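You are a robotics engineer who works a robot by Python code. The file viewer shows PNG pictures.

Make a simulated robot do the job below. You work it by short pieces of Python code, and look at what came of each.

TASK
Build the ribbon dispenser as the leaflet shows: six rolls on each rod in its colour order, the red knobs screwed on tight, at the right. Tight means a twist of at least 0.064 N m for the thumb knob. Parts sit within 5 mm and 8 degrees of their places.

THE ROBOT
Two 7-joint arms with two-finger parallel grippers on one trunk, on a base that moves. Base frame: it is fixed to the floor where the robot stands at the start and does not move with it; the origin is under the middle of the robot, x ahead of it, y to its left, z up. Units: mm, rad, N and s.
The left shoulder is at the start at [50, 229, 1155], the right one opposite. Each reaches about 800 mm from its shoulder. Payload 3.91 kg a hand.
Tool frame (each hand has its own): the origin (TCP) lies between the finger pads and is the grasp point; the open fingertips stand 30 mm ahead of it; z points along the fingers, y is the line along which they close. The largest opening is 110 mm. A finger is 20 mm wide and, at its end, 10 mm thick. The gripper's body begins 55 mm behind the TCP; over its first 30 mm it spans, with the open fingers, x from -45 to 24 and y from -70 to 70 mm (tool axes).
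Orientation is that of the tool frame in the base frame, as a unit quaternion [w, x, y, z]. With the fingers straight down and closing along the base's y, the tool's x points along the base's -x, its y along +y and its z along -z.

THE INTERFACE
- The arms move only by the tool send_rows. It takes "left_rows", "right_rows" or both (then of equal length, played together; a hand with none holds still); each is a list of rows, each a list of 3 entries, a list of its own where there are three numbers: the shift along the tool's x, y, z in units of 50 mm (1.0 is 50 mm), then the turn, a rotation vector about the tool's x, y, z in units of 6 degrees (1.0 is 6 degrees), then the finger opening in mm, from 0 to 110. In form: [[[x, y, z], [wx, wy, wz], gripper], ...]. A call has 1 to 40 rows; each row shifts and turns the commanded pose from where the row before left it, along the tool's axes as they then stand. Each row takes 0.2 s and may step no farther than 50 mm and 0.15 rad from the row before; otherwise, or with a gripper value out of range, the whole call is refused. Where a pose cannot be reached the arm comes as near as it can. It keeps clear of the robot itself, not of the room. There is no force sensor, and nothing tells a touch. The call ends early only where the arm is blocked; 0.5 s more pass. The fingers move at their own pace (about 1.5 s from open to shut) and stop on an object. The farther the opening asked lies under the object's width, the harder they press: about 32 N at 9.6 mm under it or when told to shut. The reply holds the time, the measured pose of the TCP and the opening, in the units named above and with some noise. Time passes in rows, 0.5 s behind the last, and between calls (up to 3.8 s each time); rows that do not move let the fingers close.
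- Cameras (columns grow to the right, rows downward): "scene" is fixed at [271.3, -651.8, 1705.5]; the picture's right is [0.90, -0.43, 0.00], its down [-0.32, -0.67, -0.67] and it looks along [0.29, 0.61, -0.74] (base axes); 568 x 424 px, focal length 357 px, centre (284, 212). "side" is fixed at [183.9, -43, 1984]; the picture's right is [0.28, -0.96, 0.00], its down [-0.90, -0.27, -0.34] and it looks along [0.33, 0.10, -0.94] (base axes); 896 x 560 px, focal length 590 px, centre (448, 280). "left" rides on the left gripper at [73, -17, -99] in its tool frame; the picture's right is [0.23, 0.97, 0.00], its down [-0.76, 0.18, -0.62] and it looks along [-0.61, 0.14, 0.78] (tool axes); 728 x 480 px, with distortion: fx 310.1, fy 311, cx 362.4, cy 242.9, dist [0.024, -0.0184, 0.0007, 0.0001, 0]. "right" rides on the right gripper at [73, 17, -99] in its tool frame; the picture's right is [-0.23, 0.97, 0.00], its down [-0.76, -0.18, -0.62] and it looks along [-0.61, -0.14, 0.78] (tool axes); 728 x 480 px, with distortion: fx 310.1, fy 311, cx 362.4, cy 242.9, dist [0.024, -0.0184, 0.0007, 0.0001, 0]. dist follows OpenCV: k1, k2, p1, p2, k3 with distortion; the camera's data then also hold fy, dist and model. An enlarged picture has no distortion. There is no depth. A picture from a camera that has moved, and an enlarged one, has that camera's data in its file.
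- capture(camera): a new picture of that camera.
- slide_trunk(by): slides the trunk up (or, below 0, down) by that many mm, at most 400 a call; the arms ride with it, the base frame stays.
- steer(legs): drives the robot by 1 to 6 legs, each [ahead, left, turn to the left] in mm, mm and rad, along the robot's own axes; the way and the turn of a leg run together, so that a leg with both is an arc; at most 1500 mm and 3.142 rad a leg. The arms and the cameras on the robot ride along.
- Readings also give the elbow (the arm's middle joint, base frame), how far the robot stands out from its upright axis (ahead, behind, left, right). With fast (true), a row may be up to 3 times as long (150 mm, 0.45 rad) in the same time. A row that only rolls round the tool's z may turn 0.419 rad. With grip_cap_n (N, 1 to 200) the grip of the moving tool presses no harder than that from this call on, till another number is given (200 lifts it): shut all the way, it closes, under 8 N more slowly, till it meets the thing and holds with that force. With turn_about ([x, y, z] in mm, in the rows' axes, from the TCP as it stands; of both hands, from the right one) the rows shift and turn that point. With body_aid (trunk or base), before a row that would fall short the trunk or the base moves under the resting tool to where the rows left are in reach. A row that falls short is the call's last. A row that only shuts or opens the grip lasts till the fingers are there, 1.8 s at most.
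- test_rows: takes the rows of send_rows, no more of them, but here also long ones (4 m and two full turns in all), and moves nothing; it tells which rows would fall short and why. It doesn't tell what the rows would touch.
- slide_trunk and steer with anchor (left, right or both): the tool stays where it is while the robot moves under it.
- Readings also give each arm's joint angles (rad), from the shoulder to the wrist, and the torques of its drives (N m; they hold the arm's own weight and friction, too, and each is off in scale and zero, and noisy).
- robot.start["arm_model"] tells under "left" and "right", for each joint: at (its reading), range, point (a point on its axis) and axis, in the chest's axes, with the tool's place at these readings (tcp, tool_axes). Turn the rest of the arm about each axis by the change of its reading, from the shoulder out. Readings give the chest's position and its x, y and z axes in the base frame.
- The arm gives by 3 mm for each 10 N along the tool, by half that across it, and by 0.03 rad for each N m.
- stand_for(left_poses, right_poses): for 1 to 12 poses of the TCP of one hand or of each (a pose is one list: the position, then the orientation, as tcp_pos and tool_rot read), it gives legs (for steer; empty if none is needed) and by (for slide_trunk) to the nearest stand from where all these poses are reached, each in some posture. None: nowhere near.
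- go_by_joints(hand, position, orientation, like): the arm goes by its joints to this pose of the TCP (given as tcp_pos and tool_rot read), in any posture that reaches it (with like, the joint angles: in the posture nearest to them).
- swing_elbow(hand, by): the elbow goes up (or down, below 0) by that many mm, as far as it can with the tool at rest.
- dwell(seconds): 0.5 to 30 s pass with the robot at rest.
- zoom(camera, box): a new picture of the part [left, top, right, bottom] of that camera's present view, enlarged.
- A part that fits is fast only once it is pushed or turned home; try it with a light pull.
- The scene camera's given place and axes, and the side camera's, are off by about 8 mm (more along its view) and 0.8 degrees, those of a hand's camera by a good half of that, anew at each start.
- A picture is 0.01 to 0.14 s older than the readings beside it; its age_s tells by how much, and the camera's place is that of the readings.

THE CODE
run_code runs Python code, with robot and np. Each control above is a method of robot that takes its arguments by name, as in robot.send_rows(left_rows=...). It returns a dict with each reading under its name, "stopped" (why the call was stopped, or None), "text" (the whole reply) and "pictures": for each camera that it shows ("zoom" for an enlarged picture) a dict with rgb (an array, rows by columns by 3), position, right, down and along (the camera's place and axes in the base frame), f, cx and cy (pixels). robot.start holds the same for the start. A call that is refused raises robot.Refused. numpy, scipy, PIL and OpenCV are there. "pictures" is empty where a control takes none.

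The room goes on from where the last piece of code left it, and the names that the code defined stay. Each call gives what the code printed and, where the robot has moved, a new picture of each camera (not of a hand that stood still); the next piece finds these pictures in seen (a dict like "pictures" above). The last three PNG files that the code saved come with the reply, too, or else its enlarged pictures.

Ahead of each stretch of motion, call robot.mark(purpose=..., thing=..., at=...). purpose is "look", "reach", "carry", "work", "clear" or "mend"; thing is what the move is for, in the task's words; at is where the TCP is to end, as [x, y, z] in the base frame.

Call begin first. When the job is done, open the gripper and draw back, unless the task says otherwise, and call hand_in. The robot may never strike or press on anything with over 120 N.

Request:
begin()

```text
The code runs in /workdir/runs/start0.
t: 0.0
left_tcp_pos: [315.0, 159.5, 1130.9]
left_tool_rot: [0.0, 0.0, 1.0, 0.0]
left_opening: 110.2
left_joint angles: [1.88, 0.815, -1.288, 2.173, 2.049, -1.85, 1.457]
left_joint torques: [9.28, -0.95, 4.85, -2.26, 0.09, 0.06, 0.01]
left_elbow: [265.5, 442.9, 1226.2]
right_tcp_pos: [318.0, -150.8, 1182.6]
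right_tool_rot: [0.001, 0.0, 1.0, 0.001]
right_opening: 109.9
right_joint angles: [1.96, 0.733, -1.23, 2.037, -1.009, 1.943, -1.677]
right_joint torques: [10.09, -1.4, 3.94, -2.62, -0.09, 0.07, -0.06]
right_elbow: [273.4, -422.5, 1253.1]
trunk travel left (down, up): [-375.0, 128.0]
robot x, y, heading: [1.3, 0.3, 0.002]
stands out: [364.0, 295.0, 507.0, 489.0]
chest position: [-0.3, -0.2, 1154.9]
chest axes: [[1.0, 0.0, 0.0], [0.0, 1.0, 0.0], [0.0, 0.0, 1.0]]
at 0 s; pictures: scene, right, left, side
```

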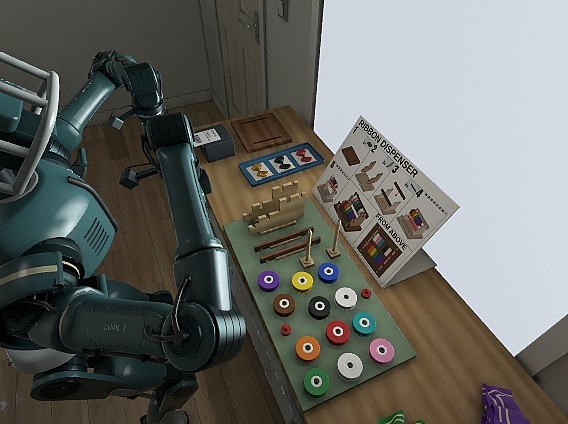

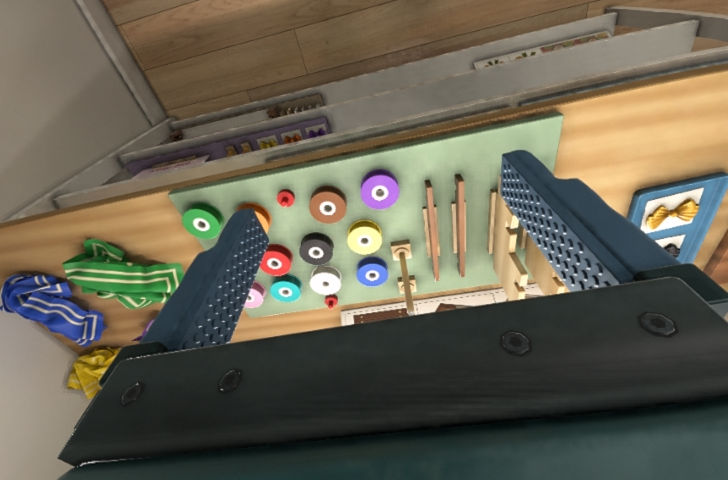

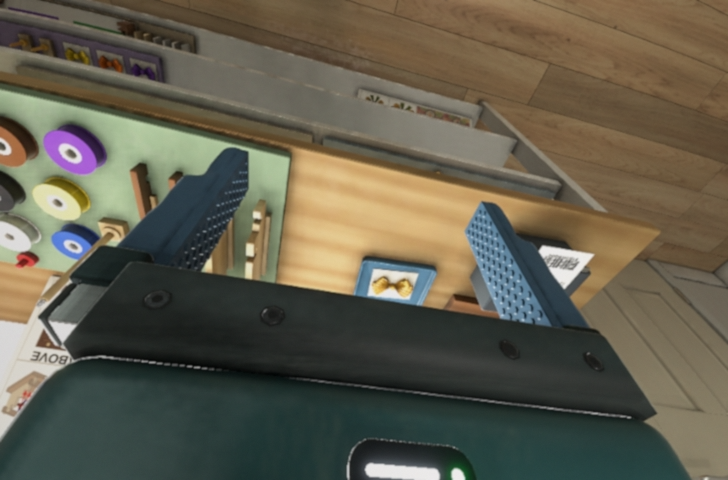

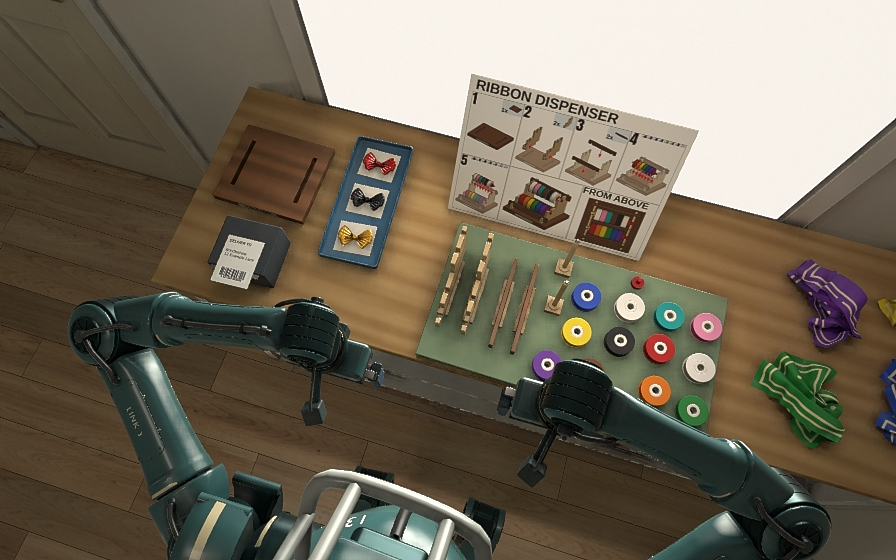

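```python
from PIL import Image
import json
def sv(p,name,s=1):
    im=Image.fromarray(p['rgb'] if isinstance(p,dict) else p)
    if s!=1: im=im.resize((int(im.width*s),int(im.height*s)),Image.LANCZOS)
    im.save(name)
r=robot.zoom(camera='side',box=[440,65,710,265]); z=r['pictures']['zoom']; print(z['rgb'].shape, {k:v for k,v in z.items() if k!='rgb'}); sv(z,'a.png')
r=robot.zoom(camera='scene',box=[305,110,465,295]); z=r['pictures']['zoom']; print(z['rgb'].shape); sv(z,'b.png')
print(robot.start.keys()); print(robot.start['arm_model'])
print(r['text'])
```

```text
(560, 896, 3) {'position': array([ 183.9,  -43. , 1984. ]), 'right': array([ 0.2842, -0.9588,  0.    ]), 'down': array([-0.9019, -0.2673, -0.3392]), 'along': array([ 0.3252,  0.0964, -0.9407]), 'f': 1651.8, 'cx': 92.4, 'cy': 602.0, 'age_s': 0.106}
(424, 568, 3)
dict_keys(['stopped', 'text', 't', 'left_tcp_pos', 'left_tool_rot', 'left_opening', 'left_joint angles', 'left_joint torques', 'left_elbow', 'right_tcp_pos', 'right_tool_rot', 'right_opening', 'right_joint angles', 'right_joint torques', 'right_elbow', 'trunk travel left (down, up)', 'robot x, y, heading', 'stands out', 'chest position', 'chest axes', 'pictures', 'arm_model'])
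{'left': {'at': [1.87989, 0.81559, -1.28823, 2.17241, 2.04954, -1.85057, 1.45665], 'range': [[-1.15192, 2.96706], [-0.40143, 2.56563], [-2.56563, 2.56563], [0.03491, 2.51327], [-2.86234, 2.86234], [-2.00713, 2.00713], [-3.00197, 3.00197]], 'point': [[50.0, 164.6, 0.0], [50.0, 229.0, 0.0], [110.7, 296.7, 19.4], [264.0, 441.5, 74.2], [291.9, 354.4, 109.6], [314.3, 159.7, 166.0], [314.3, 159.7, 111.0]], 'axis': [[0.0, -1.0, 0.0], [-0.3042, 0.0, 0.9526], [-0.653, -0.7281, -0.2085], [0.4856, -0.1912, -0.853], [-0.1095, 0.9548, -0.2763], [-0.9935, -0.114, 0.0], [0.0, 0.0002, 1.0]], 'slides': [False, False, False, False, False, False, False], 'tcp': [314.3, 159.6, -24.0], 'tool_axes': [[-1.0, -0.0002, 0.0], [-0.0002, 1.0, -0.0002], [0.0, -0.0002, -1.0]]}, 'right': {'at': [1.96035, 0.73339, -1.23063, 2.0375, -1.00932, 1.94203, -1.67796], 'range': [[-1.15192, 2.96706], [-0.40143, 2.56563], [-2.56563, 2.56563], [0.03491, 2.51327], [-2.86234, 2.86234], [-2.00713, 2.00713], [-3.00197, 3.00197]], 'point': [[50.0, -164.6, 0.0], [50.0, -229.0, 0.0], [113.9, -291.3, 26.2], [272.2, -422.5, 98.4], [298.1, -339.2, 143.2], [318.2, -150.2, 217.2], [318.4, -150.2, 162.2]], 'axis': [[0.0, -1.0, 0.0], [0.3798, 0.0, -0.9251], [0.6873, -0.6694, 0.2822], [-0.5647, -0.2479, 0.7872], [0.0988, 0.9266, 0.3627], [-0.9942, 0.1072, -0.003], [0.003, -0.0004, -1.0]], 'slides': [False, False, False, False, False, False, False], 'tcp': [318.8, -150.2, 27.2], 'tool_axes': [[-1.0, 0.0003, -0.003], [0.0003, 1.0, -0.0004], [0.003, -0.0004, -1.0]]}}
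2.29 times; it has an f, cx and cy of its own
at 0 s; pictures: a.png, b.png
```

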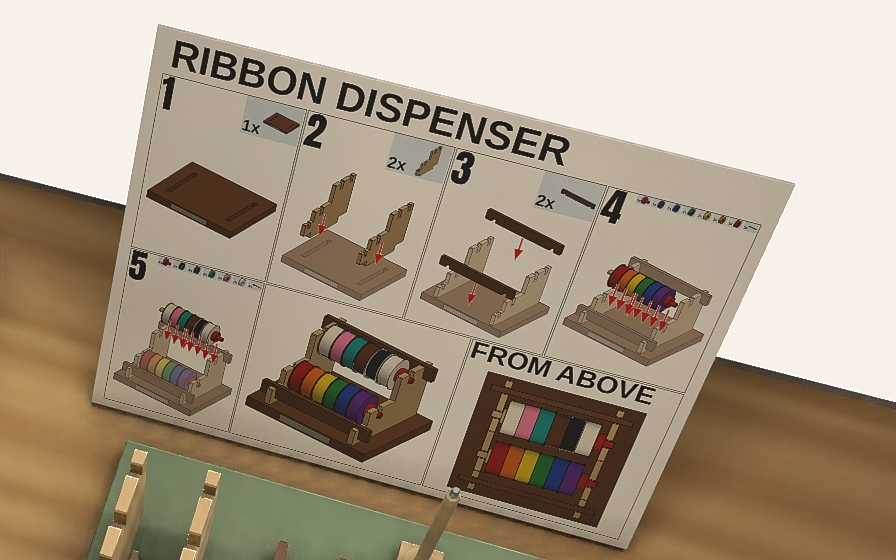

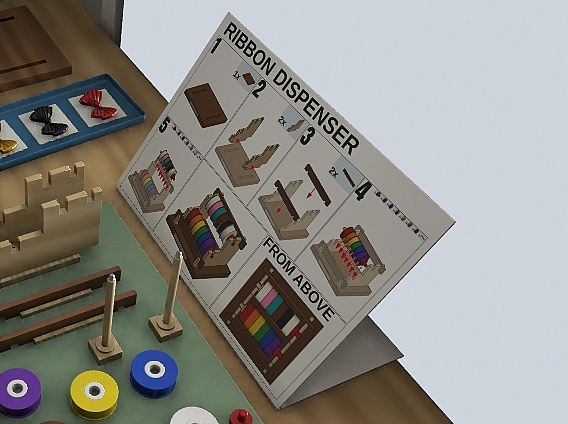

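```python
def zm(cam,box,name,s=1):
    r=robot.zoom(camera=cam,box=box); z=r['pictures']['zoom']; sv(z,name,s); return z
z1=zm('side',[465,85,615,178],'a.png',1.5)
z2=zm('side',[550,110,700,203],'b.png',1.5)
z3=zm('side',[445,148,595,241],'c.png',1.5)
```

```text
at 0 s; pictures: a.png, b.png, c.png
```

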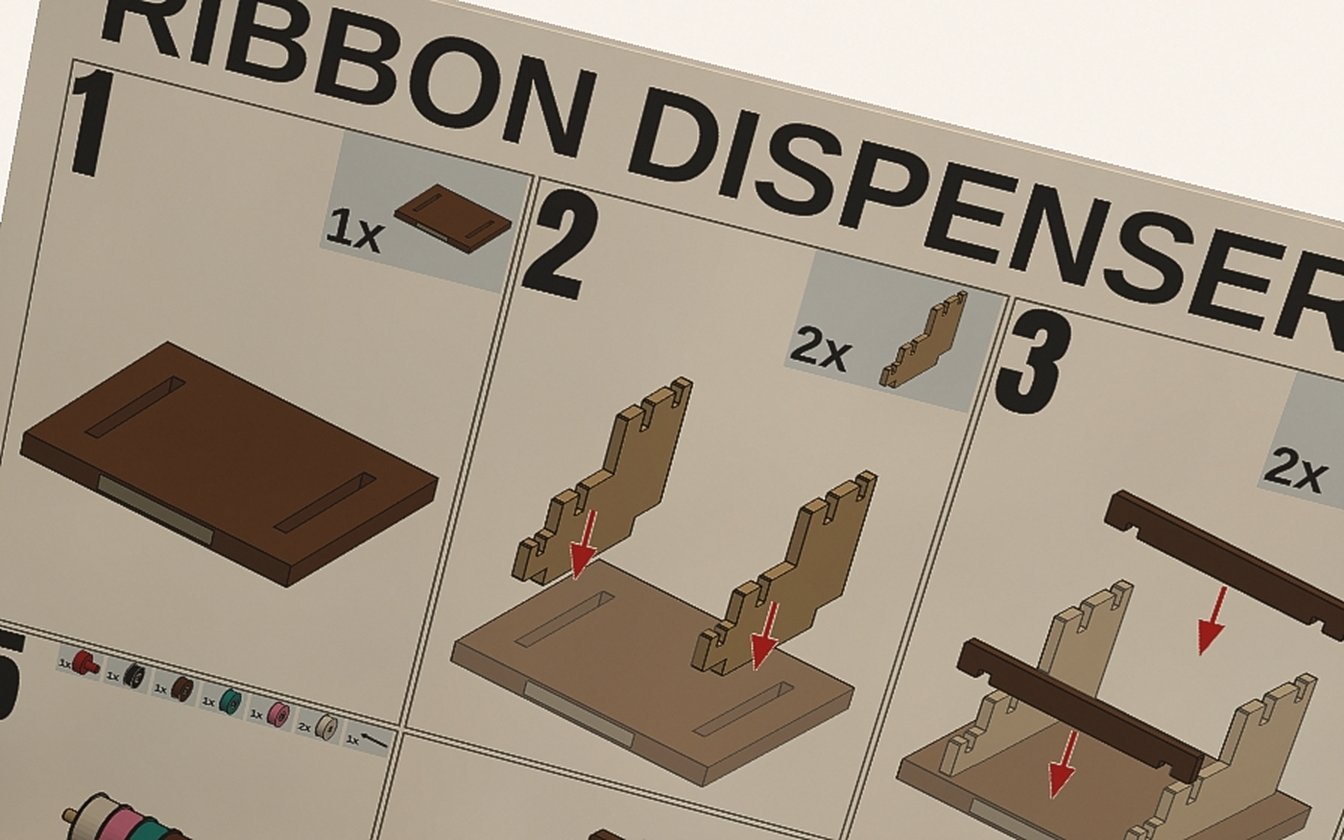

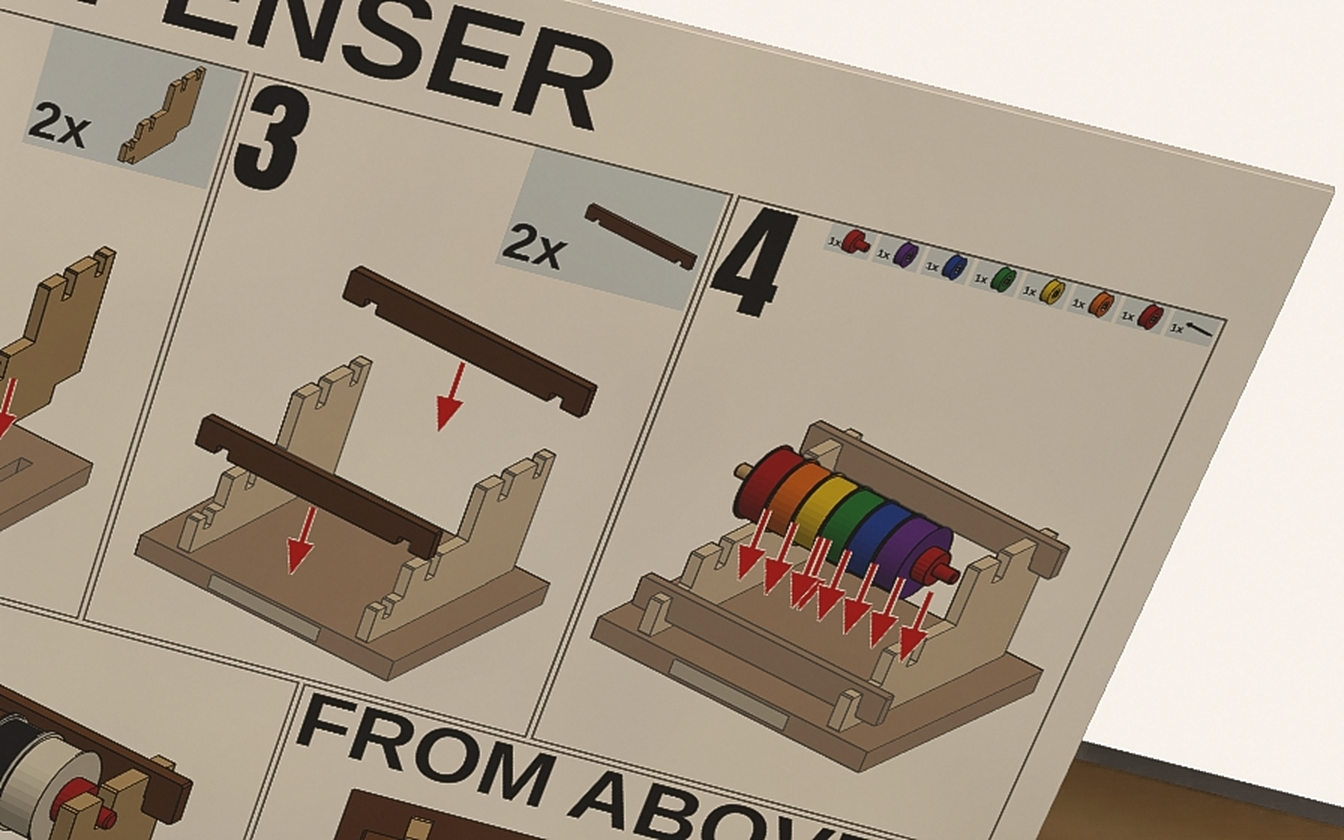

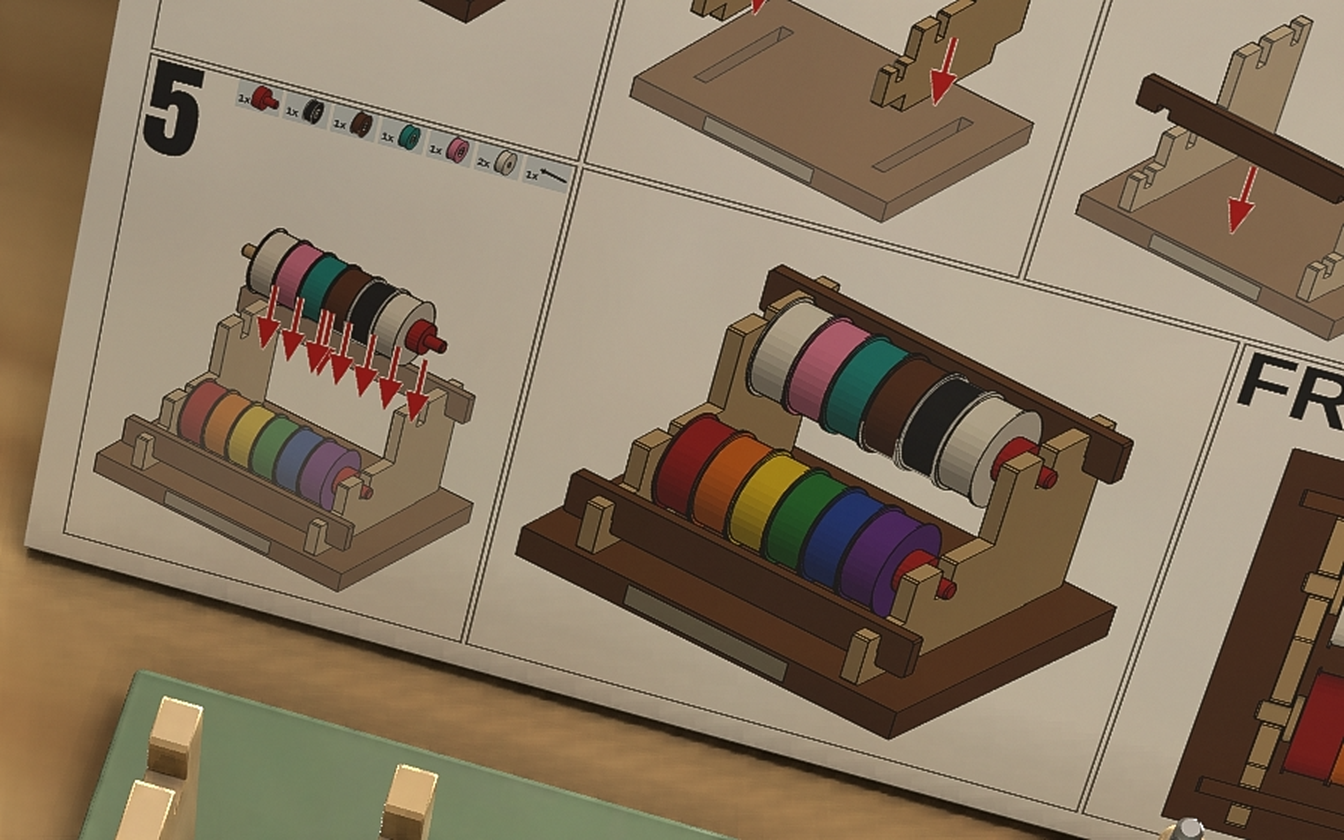

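```python
z4=zm('side',[540,170,690,263],'a.png',1.5)
z5=zm('side',[410,215,630,365],'b.png',1.5)
z6=zm('side',[190,115,370,230],'c.png',1.5)
```

```text
at 0 s; pictures: a.png, b.png, c.png
```

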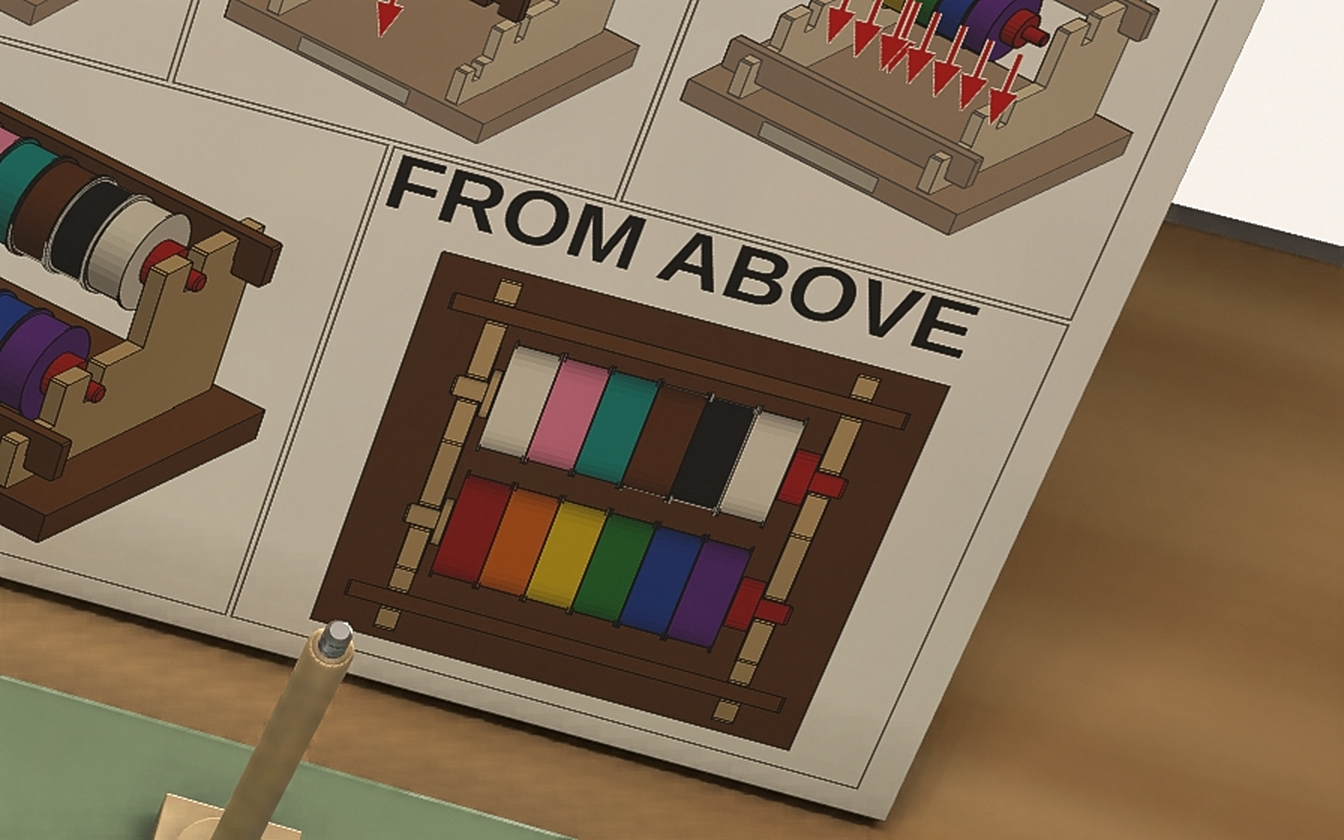

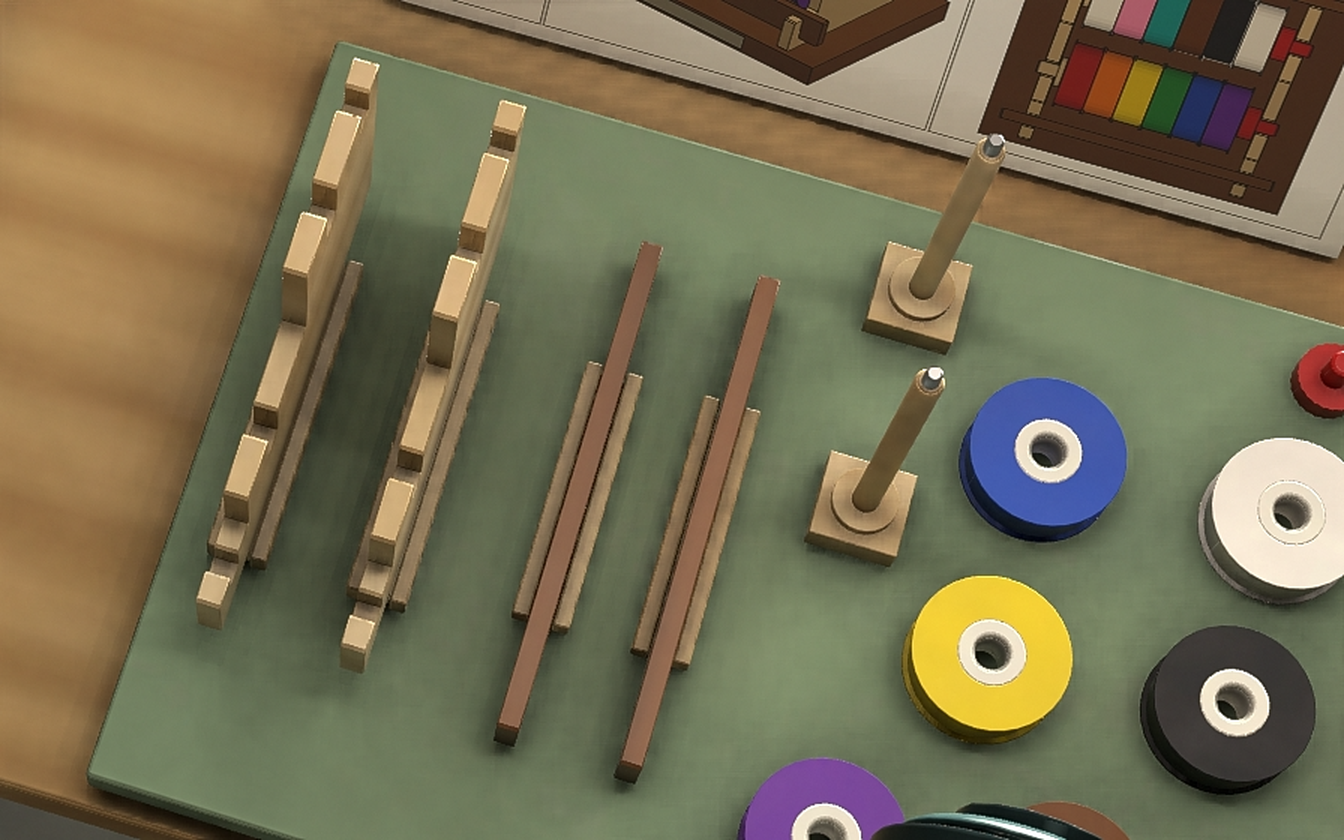

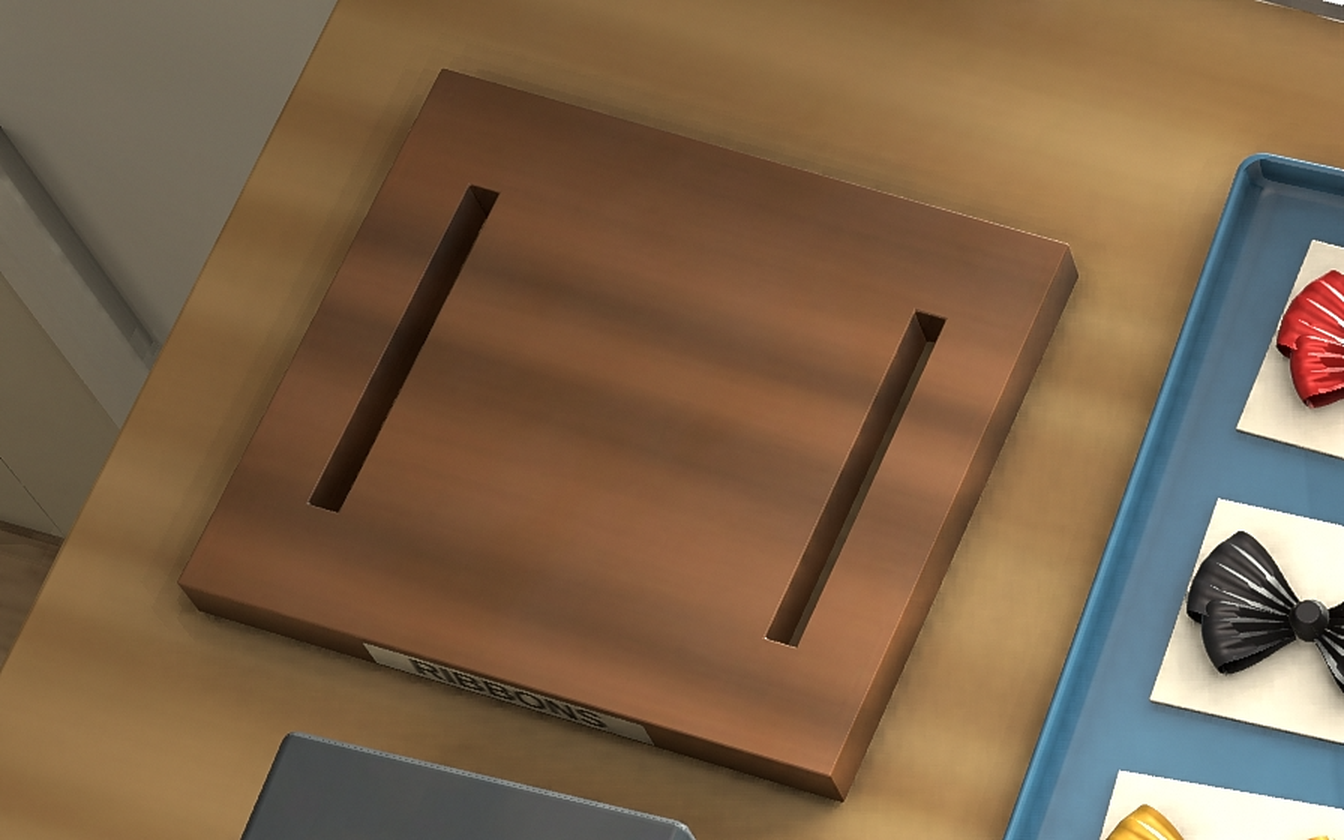

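```python
import time
s1=zm('scene',[232,172,332,247],'a.png',2.2)
s2=zm('scene',[250,215,350,290],'b.png',2.2)
s3=zm('scene',[245,255,425,400],'c.png',2.2)
```

```text
at 0 s; pictures: a.png, b.png, c.png
```

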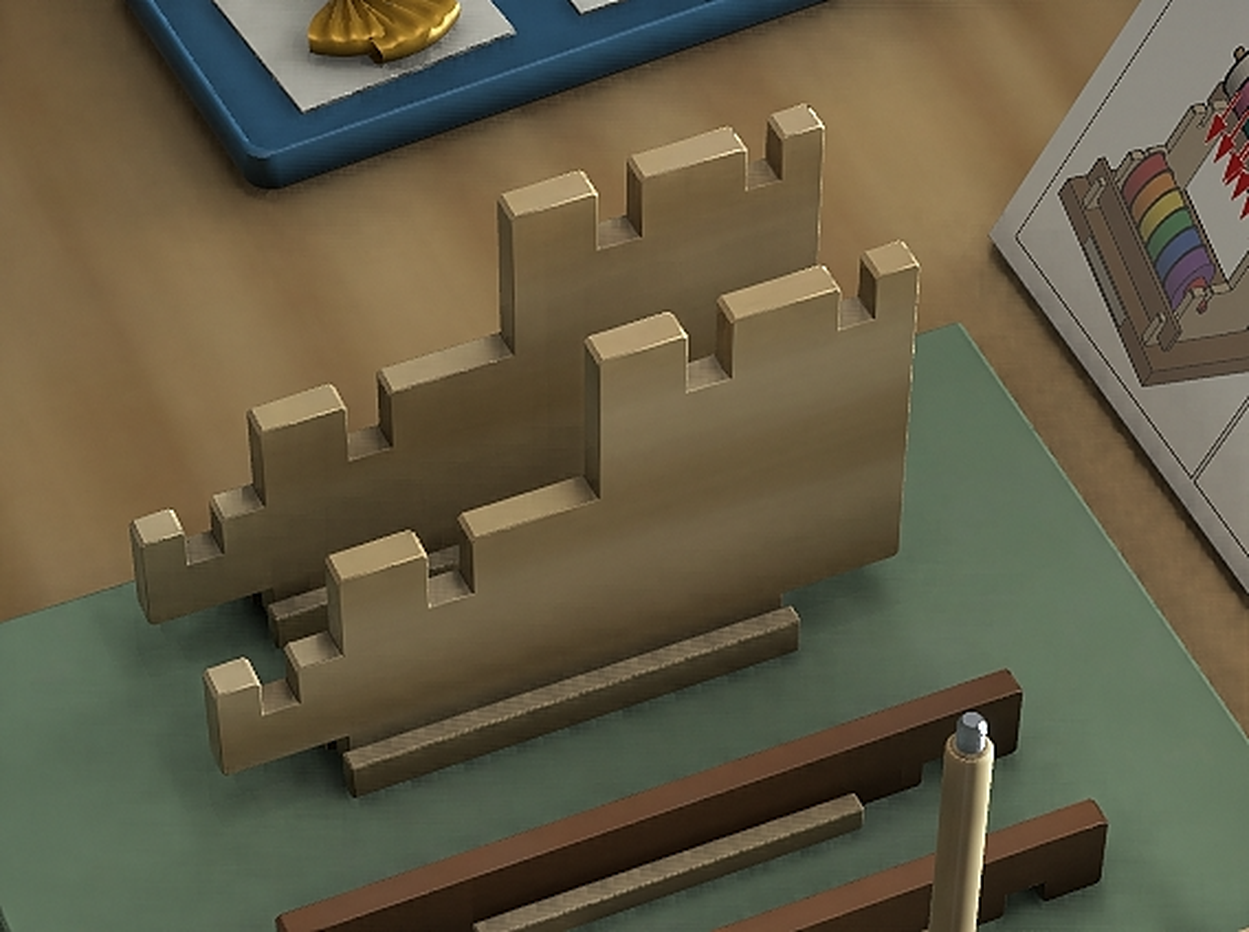

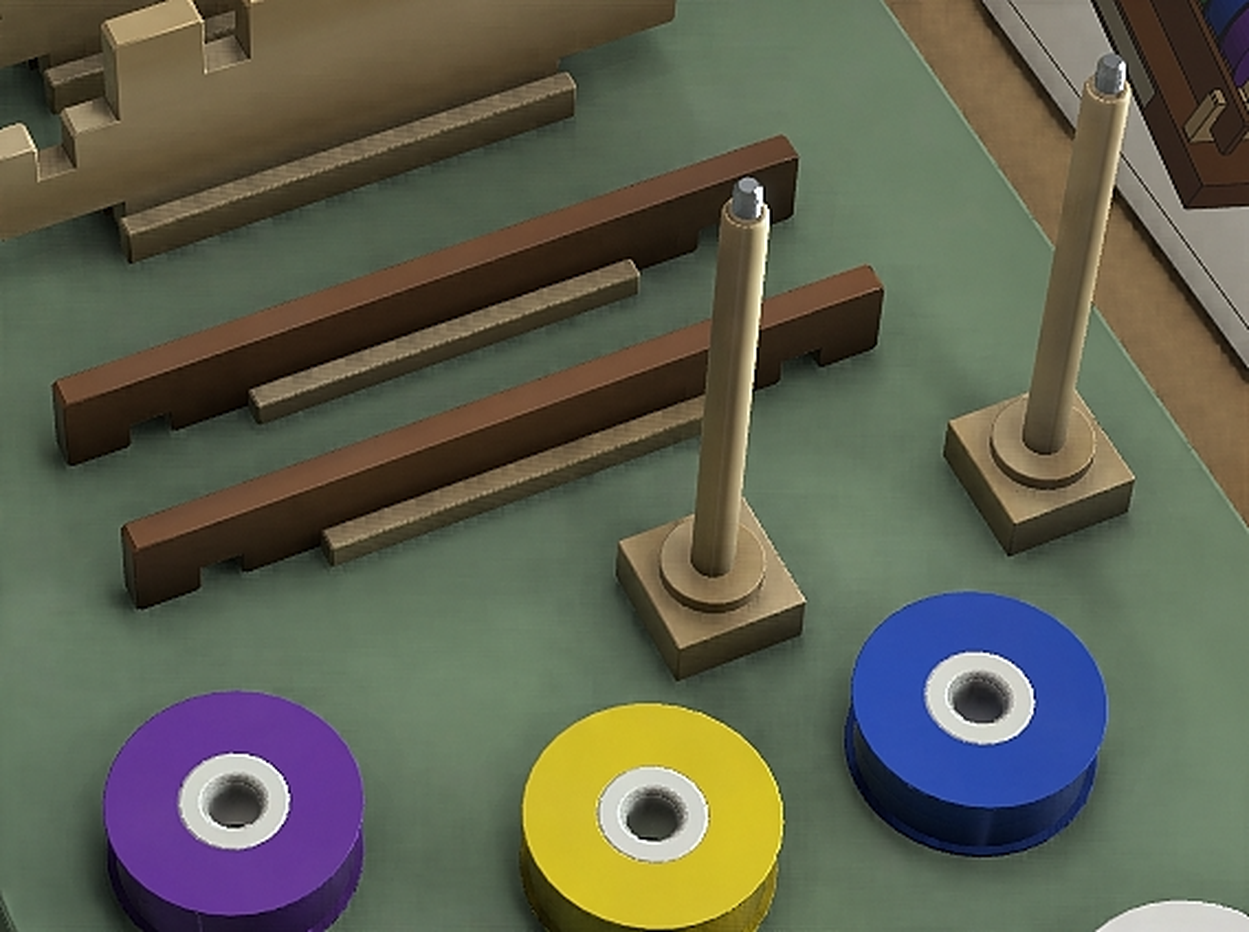

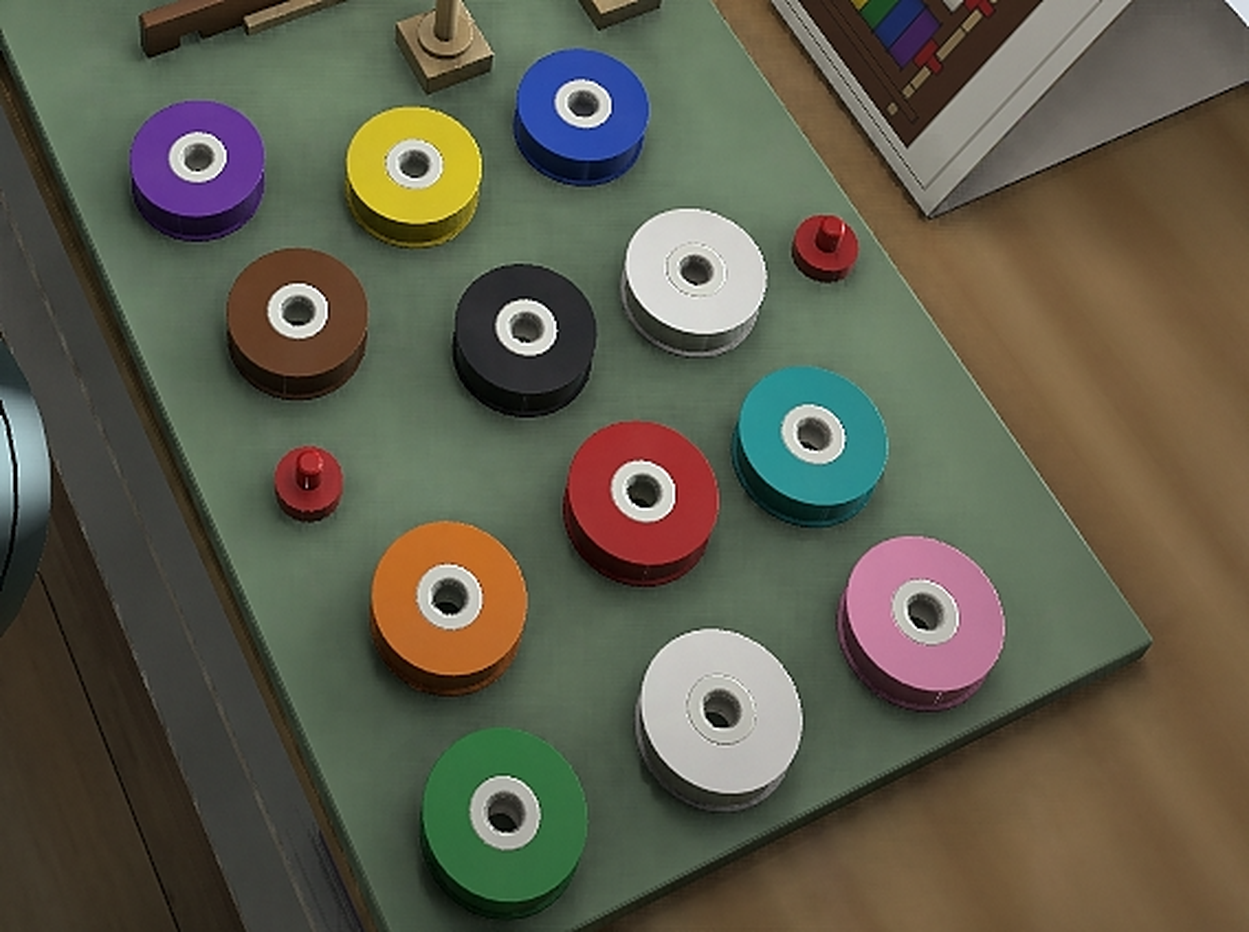

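```python
import cv2
from scipy.spatial.transform import Rotation as Rot
from scipy.optimize import least_squares
np.set_printoptions(precision=2,suppress=True,linewidth=160)
for c,p in robot.start['pictures'].items(): print(c,{k:v for k,v in p.items() if k!='rgb'})
r1=zm('right',[170,150,420,320],'a.png',1.7)
r2=zm('right',[380,130,580,320],'b.png',1.7)
l1=zm('left',[0,90,310,300],'c.png',1.7)
print({k:v for k,v in r1.items() if k!='rgb'})
print(robot.capture(camera='right').keys())
```

```text
scene {'position': array([ 271.3, -651.8, 1705.5]), 'right': array([ 0.9 , -0.43,  0.  ]), 'down': array([-0.32, -0.67, -0.67]), 'along': array([ 0.29,  0.61, -0.74]), 'f': 357.4, 'cx': 284.0, 'cy': 212.0, 'age_s': 0.131}
right {'position': array([ 244.1, -133.8, 1281.7]), 'right': array([ 0.23,  0.97, -0.  ]), 'down': array([ 0.76, -0.18,  0.63]), 'along': array([ 0.61, -0.14, -0.78]), 'f': 310.1, 'cx': 362.4, 'cy': 242.9, 'fy': 311.0, 'dist': array([ 0.02, -0.02,  0.  ,  0.  ,  0.  ]), 'model': 'radial', 'age_s': 0.11}
left {'position': array([ 239.4,  142.5, 1229.3]), 'right': array([-0.23,  0.97, -0.  ]), 'down': array([0.76, 0.18, 0.62]), 'along': array([ 0.61,  0.14, -0.78]), 'f': 310.1, 'cx': 362.4, 'cy': 242.9, 'fy': 311.0, 'dist': array([ 0.02, -0.02,  0.  ,  0.  ,  0.  ]), 'model': 'radial', 'age_s': 0.111}
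side {'position': array([ 183.9,  -43. , 1984. ]), 'right': array([ 0.28, -0.96,  0.  ]), 'down': array([-0.9 , -0.27, -0.34]), 'along': array([ 0.33,  0.1 , -0.94]), 'f': 589.9, 'cx': 448.0, 'cy': 280.0, 'age_s': 0.106}
{'position': array([ 244.1, -133.8, 1281.7]), 'right': array([ 0.23,  0.97, -0.  ]), 'down': array([ 0.76, -0.18,  0.63]), 'along': array([ 0.61, -0.14, -0.78]), 'f': 878.4, 'cx': 553.2, 'cy': 261.7, 'age_s': 0.11}
dict_keys(['stopped', 'text', 'taken', 'pictures'])
at 0 s; pictures: a.png, b.png, c.png
```

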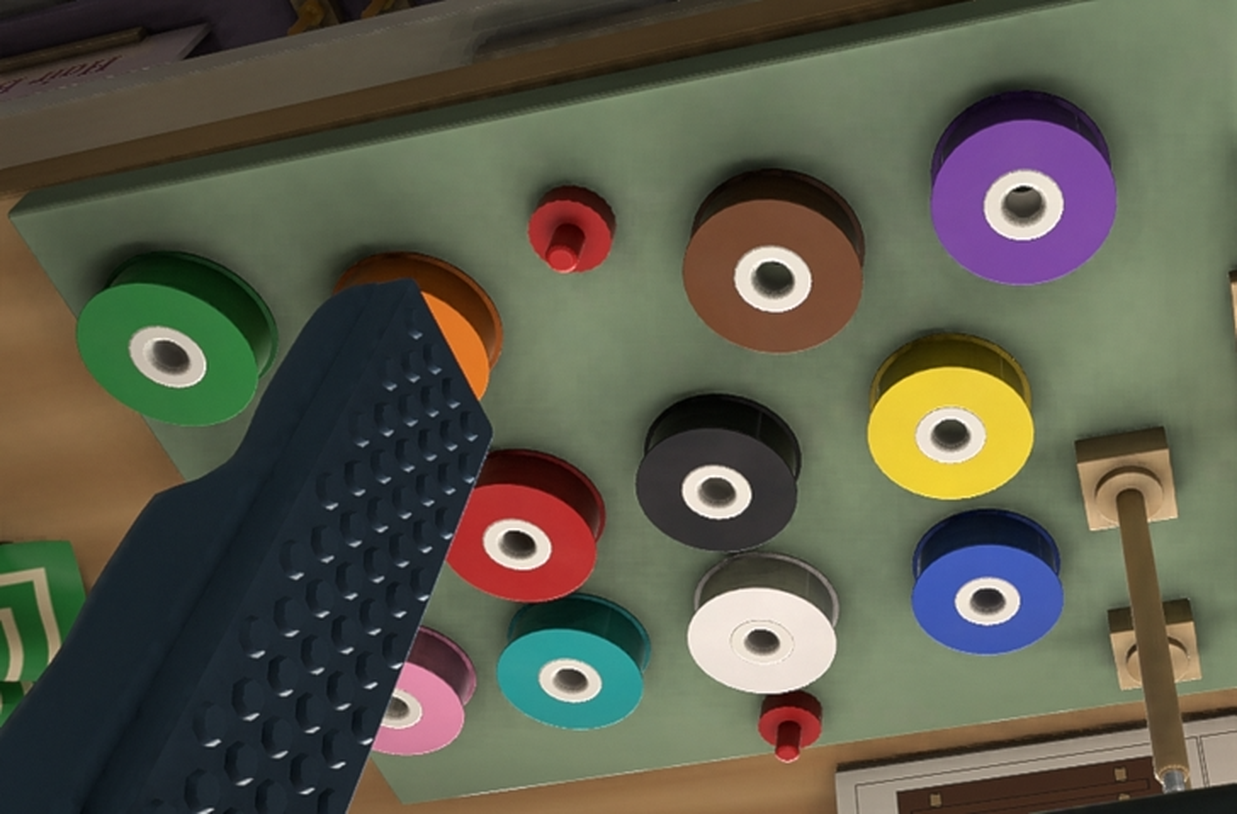

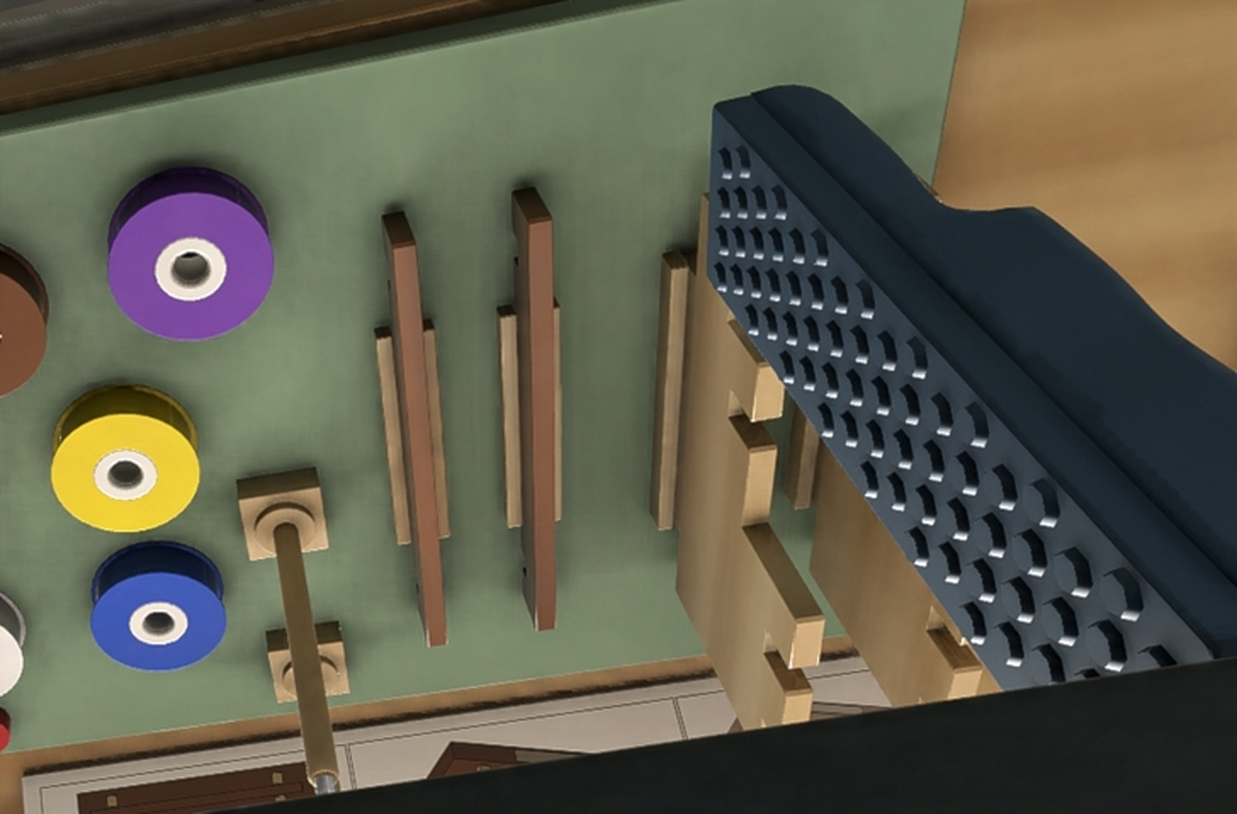

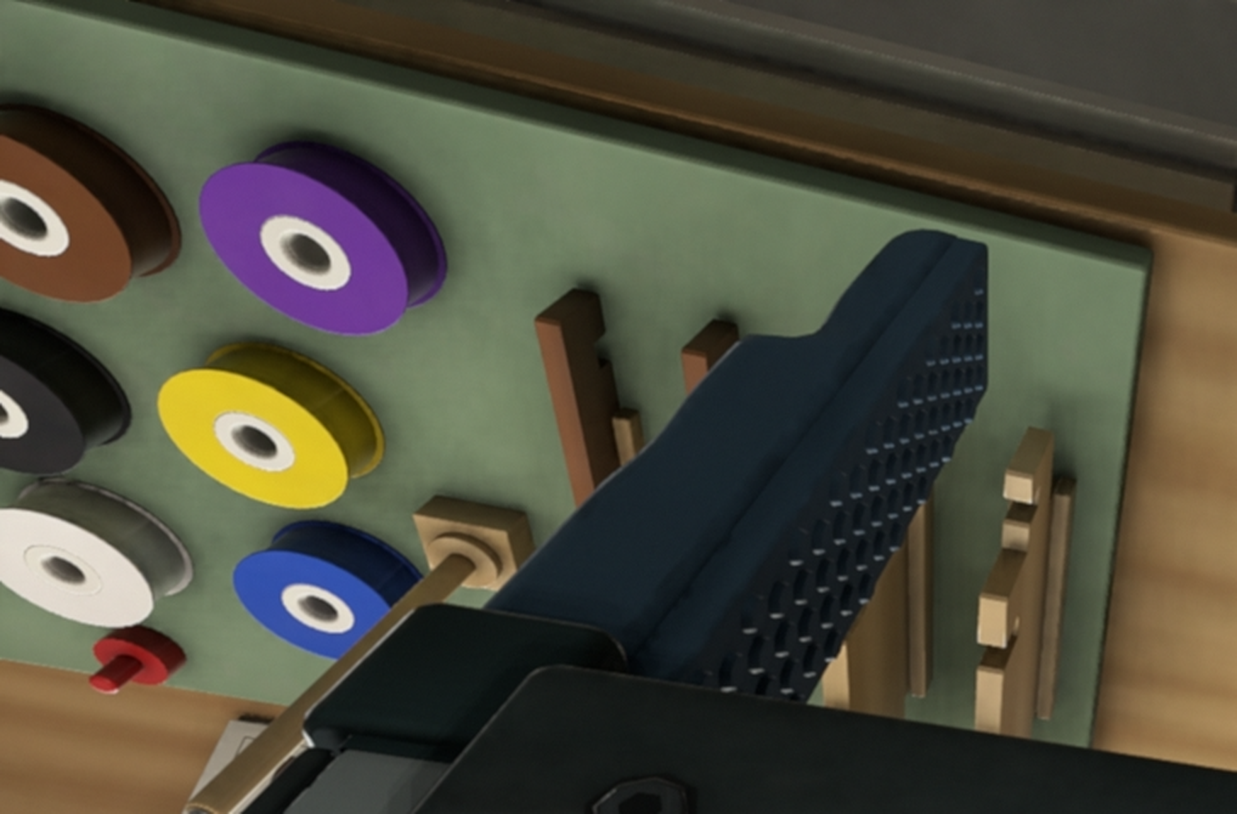

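```python
CORR={c:np.zeros(6) for c in ['scene','side','left','right']}   # t (mm), w (rad) in camera frame
SIZE={'scene':(568,424),'side':(896,560),'left':(728,480),'right':(728,480)}
def mk(p,cam):
    s=dict(p); s['cam']=cam
    R=np.stack([p['right'],p['down'],p['along']],1); u,_,vt=np.linalg.svd(R); s['R']=u@vt
    s['p']=np.array(p['position'],float); return s
def pose(s,corr=None):
    c=(CORR if corr is None else corr)[s['cam']]
    R=s['R']@Rot.from_rotvec(c[3:6]).as_matrix(); p=s['p']+s['R']@c[:3]
    if 'dT' in s: p=p+s['dT']
    return R,p
def proj(s,X,corr=None):
    R,p=pose(s,corr); X=np.asarray(X,float); Y=(X-p)@R
    x=Y[...,0]/Y[...,2]; y=Y[...,1]/Y[...,2]
    if s.get('dist') is not None:
        k1,k2,p1,p2,k3=s['dist']; r2=x*x+y*y; d=1+k1*r2+k2*r2*r2+k3*r2**3
        x,y=x*d+2*p1*x*y+p2*(r2+2*x*x),y*d+p1*(r2+2*y*y)+2*p2*x*y
    return np.stack([s['f']*x+s['cx'],s.get('fy',s['f'])*y+s['cy']],-1)
def ray(s,uv,corr=None):
    R,p=pose(s,corr); uv=np.asarray(uv,float)
    x=(uv[...,0]-s['cx'])/s['f']; y=(uv[...,1]-s['cy'])/s.get('fy',s['f'])
    if s.get('dist') is not None:
        k1,k2,p1,p2,k3=s['dist']; x0,y0=x,y
        for _ in range(10):
            r2=x*x+y*y; d=1+k1*r2+k2*r2*r2+k3*r2**3
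            x,y=(x0-2*p1*x*y-p2*(r2+2*x*x))/d,(y0-p1*(r2+2*y*y)-2*p2*x*y)/d
    d=np.stack([x,y,np.ones_like(x)],-1)@R.T
    return p,d/np.linalg.norm(d,axis=-1,keepdims=True)
def onz(s,uv,z,corr=None):
    p,d=ray(s,uv,corr); t=(z-p[2])/d[...,2]; return p+d*t[...,None]
def tri(obs,corr=None):
    A=np.zeros((3,3)); b=np.zeros(3); rs=[]
    for s,uv in obs:
        p,d=ray(s,uv,corr); M=np.eye(3)-np.outer(d,d); A+=M; b+=M@p; rs.append((p,M))
    X=np.linalg.solve(A,b); return X,[round(float(np.linalg.norm(M@(X-p))),2) for p,M in rs]
S0={c:mk(p,c) for c,p in robot.start['pictures'].items()}
def zoom(cam,box):
    return mk(robot.zoom(camera=cam,box=[int(round(b)) for b in box])['pictures']['zoom'],cam)
z5=mk(z5,'side');z6=mk(z6,'side');s1=mk(s1,'scene');s2=mk(s2,'scene');s3=mk(s3,'scene');r1=mk(r1,'right');r2=mk(r2,'right');l1=mk(l1,'left')
A=lambda *a:np.array(a,float)
print('blue',tri([(z5,A(1048,451)/1.5),(s2,A(979,698)/2.2),(r1,A(987,601)/1.7),(l1,A(318,608)/1.7)]))
print('yellow',tri([(z5,A(992,652)/1.5),(s2,A(653,814)/2.2),(r1,A(950,435)/1.7),(l1,A(254,441)/1.7)]))
print('rod1 top',tri([(z5,A(934,375)/1.5),(s2,A(748,185)/2.2)]))
print('rod2 top',tri([(z5,A(995,142)/1.5),(s2,A(1111,62)/2.2)]))
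sc={'purple':(198,157),'yellow':(414,164),'blue':(583,103),'brown':(297,310),'black':(526,327),'white1':(696,268),'teal':(813,433),'red':(643,490),'orange':(449,595),'pink':(925,611),'white2':(721,708),'green':(505,812)}
for k,v in sc.items(): print(k,onz(s3,A(*v)/2.2,860))
```

```text
blue (array([ 619.55, -208.01,  874.69]), [6.92, 11.12, 14.73, 1.98])
yellow (array([ 541.76, -204.18,  873.88]), [6.21, 10.73, 13.55, 1.05])
rod1 top (array([ 585.76, -146.34,  986.06]), [0.18, 0.18])
rod2 top (array([ 672.87, -148.09,  983.72]), [0.39, 0.39])
purple [ 456.27 -163.79  860.  ]
yellow [ 537.52 -206.1   860.  ]
blue [ 617.47 -210.42  860.  ]
brown [ 463.71 -246.15  860.  ]
black [ 543.54 -292.29  860.  ]
white1 [ 619.25 -299.04  860.  ]
teal [ 622.25 -379.29  860.  ]
red [ 550.69 -370.76  860.  ]
orange [ 464.96 -374.66  860.  ]
pink [ 620.44 -454.93  860.  ]
white2 [ 533.85 -452.3   860.  ]
green [ 447.02 -450.04  860.  ]
at 0 s; pictures: none, as the robot has not moved
```

```python
def zoom_at(cam,uv,mag=6):
    W,H=SIZE[cam]; w=W/mag; h=H/mag
    l=np.clip(uv[0]-w/2,0,W-w); t=np.clip(uv[1]-h/2,0,H-h)
    return zoom(cam,[l,t,l+w,t+h])
def bil(img,uv):
    uv=np.asarray(uv,np.float32)
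    return cv2.remap(img.astype(np.float32),uv[...,0].reshape(-1,uv.shape[-2]) if uv.ndim>2 else uv[None,:,0],uv[...,1].reshape(-1,uv.shape[-2]) if uv.ndim>2 else uv[None,:,1],cv2.INTER_LINEAR,borderMode=cv2.BORDER_REPLICATE)
def hub(s,uv0,rpx):
    # white ring nearest to uv0 -> ellipse (pixel index coords +0.5)
    g=cv2.GaussianBlur(s['rgb'].min(2).astype(np.float32),(0,0),0.8)
    H,W=g.shape; yy,xx=np.mgrid[:H,:W]; m=(xx-uv0[0])**2+(yy-uv0[1])**2<(rpx*2.2)**2
    hi=np.percentile(g[m],95); lo=np.percentile(g[m],40); th=(hi+lo)/2
    b=((g>th)).astype(np.uint8)
    cs,_=cv2.findContours(b,cv2.RETR_LIST,cv2.CHAIN_APPROX_NONE); best=None
    for c in cs:
        if len(c)<20: continue
        e=cv2.fitEllipse(c); a=cv2.contourArea(c)
        if abs(a/(np.pi*e[1][0]*e[1][1]/4)-1)>0.06 or not 0.7<max(e[1])/2/rpx<1.6: continue
        d=np.hypot(e[0][0]-uv0[0],e[0][1]-uv0[1])-max(e[1])*0.2
        if best is None or d<best[0]: best=(d,e)
    if best is None or best[0]>rpx*2: return None
    e=best[1]; return A(*e[0])+0.5,e
OBS=[]  # (name, shot, uv)
px={'scene':{k:proj(S0['scene'],onz(s3,A(*v)/2.2,860)) for k,v in sc.items()},
 'side':{'blue':(586,295),'yellow':(577,331),'black':(620,340),'teal':(669,315),'red':(660,348),'pink':(708,326),'orange':(656,390),'green':(693,410)},
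 'right':{'purple':(380,192),'yellow':(365,240),'blue':(372,274),'brown':(328,208),'black':(317,251),'red':(275,263),'teal':(286,292),'green':(201,223)},
 'left':{'purple':(70,153),'yellow':(56,202),'blue':(73,245)}}
tiles=[]
for cam in px:
    for k,uv in px[cam].items():
        if k.startswith('white'): continue
        s=zoom_at(cam,uv); X=onz(S0[cam],A(*uv),865); u0=proj(s,X); rp=s['f']*11.5/((X-s['p'])@s['R'][:,2])
        h=hub(s,u0,rp)
        if h is None: print(cam,k,'none'); continue
        OBS.append((k,s,h[0])); im=s['rgb'].copy(); cv2.ellipse(im,h[1],(255,0,0),1)
        t=cv2.getRectSubPix(im,(int(rp*3.4),int(rp*3.4)),tuple(h[0])); tiles.append(cv2.resize(t,(150,150)))
while len(tiles)%8: tiles.append(tiles[0]*0)
sv(np.vstack([np.hstack(tiles[i:i+8]) for i in range(0,len(tiles),8)]),'a.png')
g1=zm('side',[300,330,420,430],'b.png',1.3); g2=zm('scene',[95,80,235,195],'c.png',2)
```

```text
Traceback (most recent call last):
  File "code7", line 34, in <module>
    h=hub(s,u0,rp)
  File "code7", line 19, in hub
    if abs(a/(np.pi*e[1][0]*e[1][1]/4)-1)>0.06 or not 0.7<max(e[1])/2/rpx<1.6: continue
           ~^^~~~~~~~~~~~~~~~~~~~~~~~~
ZeroDivisionError: float division by zero
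at 0 s; pictures: 027_zoom.png, 028_zoom.png, 029_zoom.png
```

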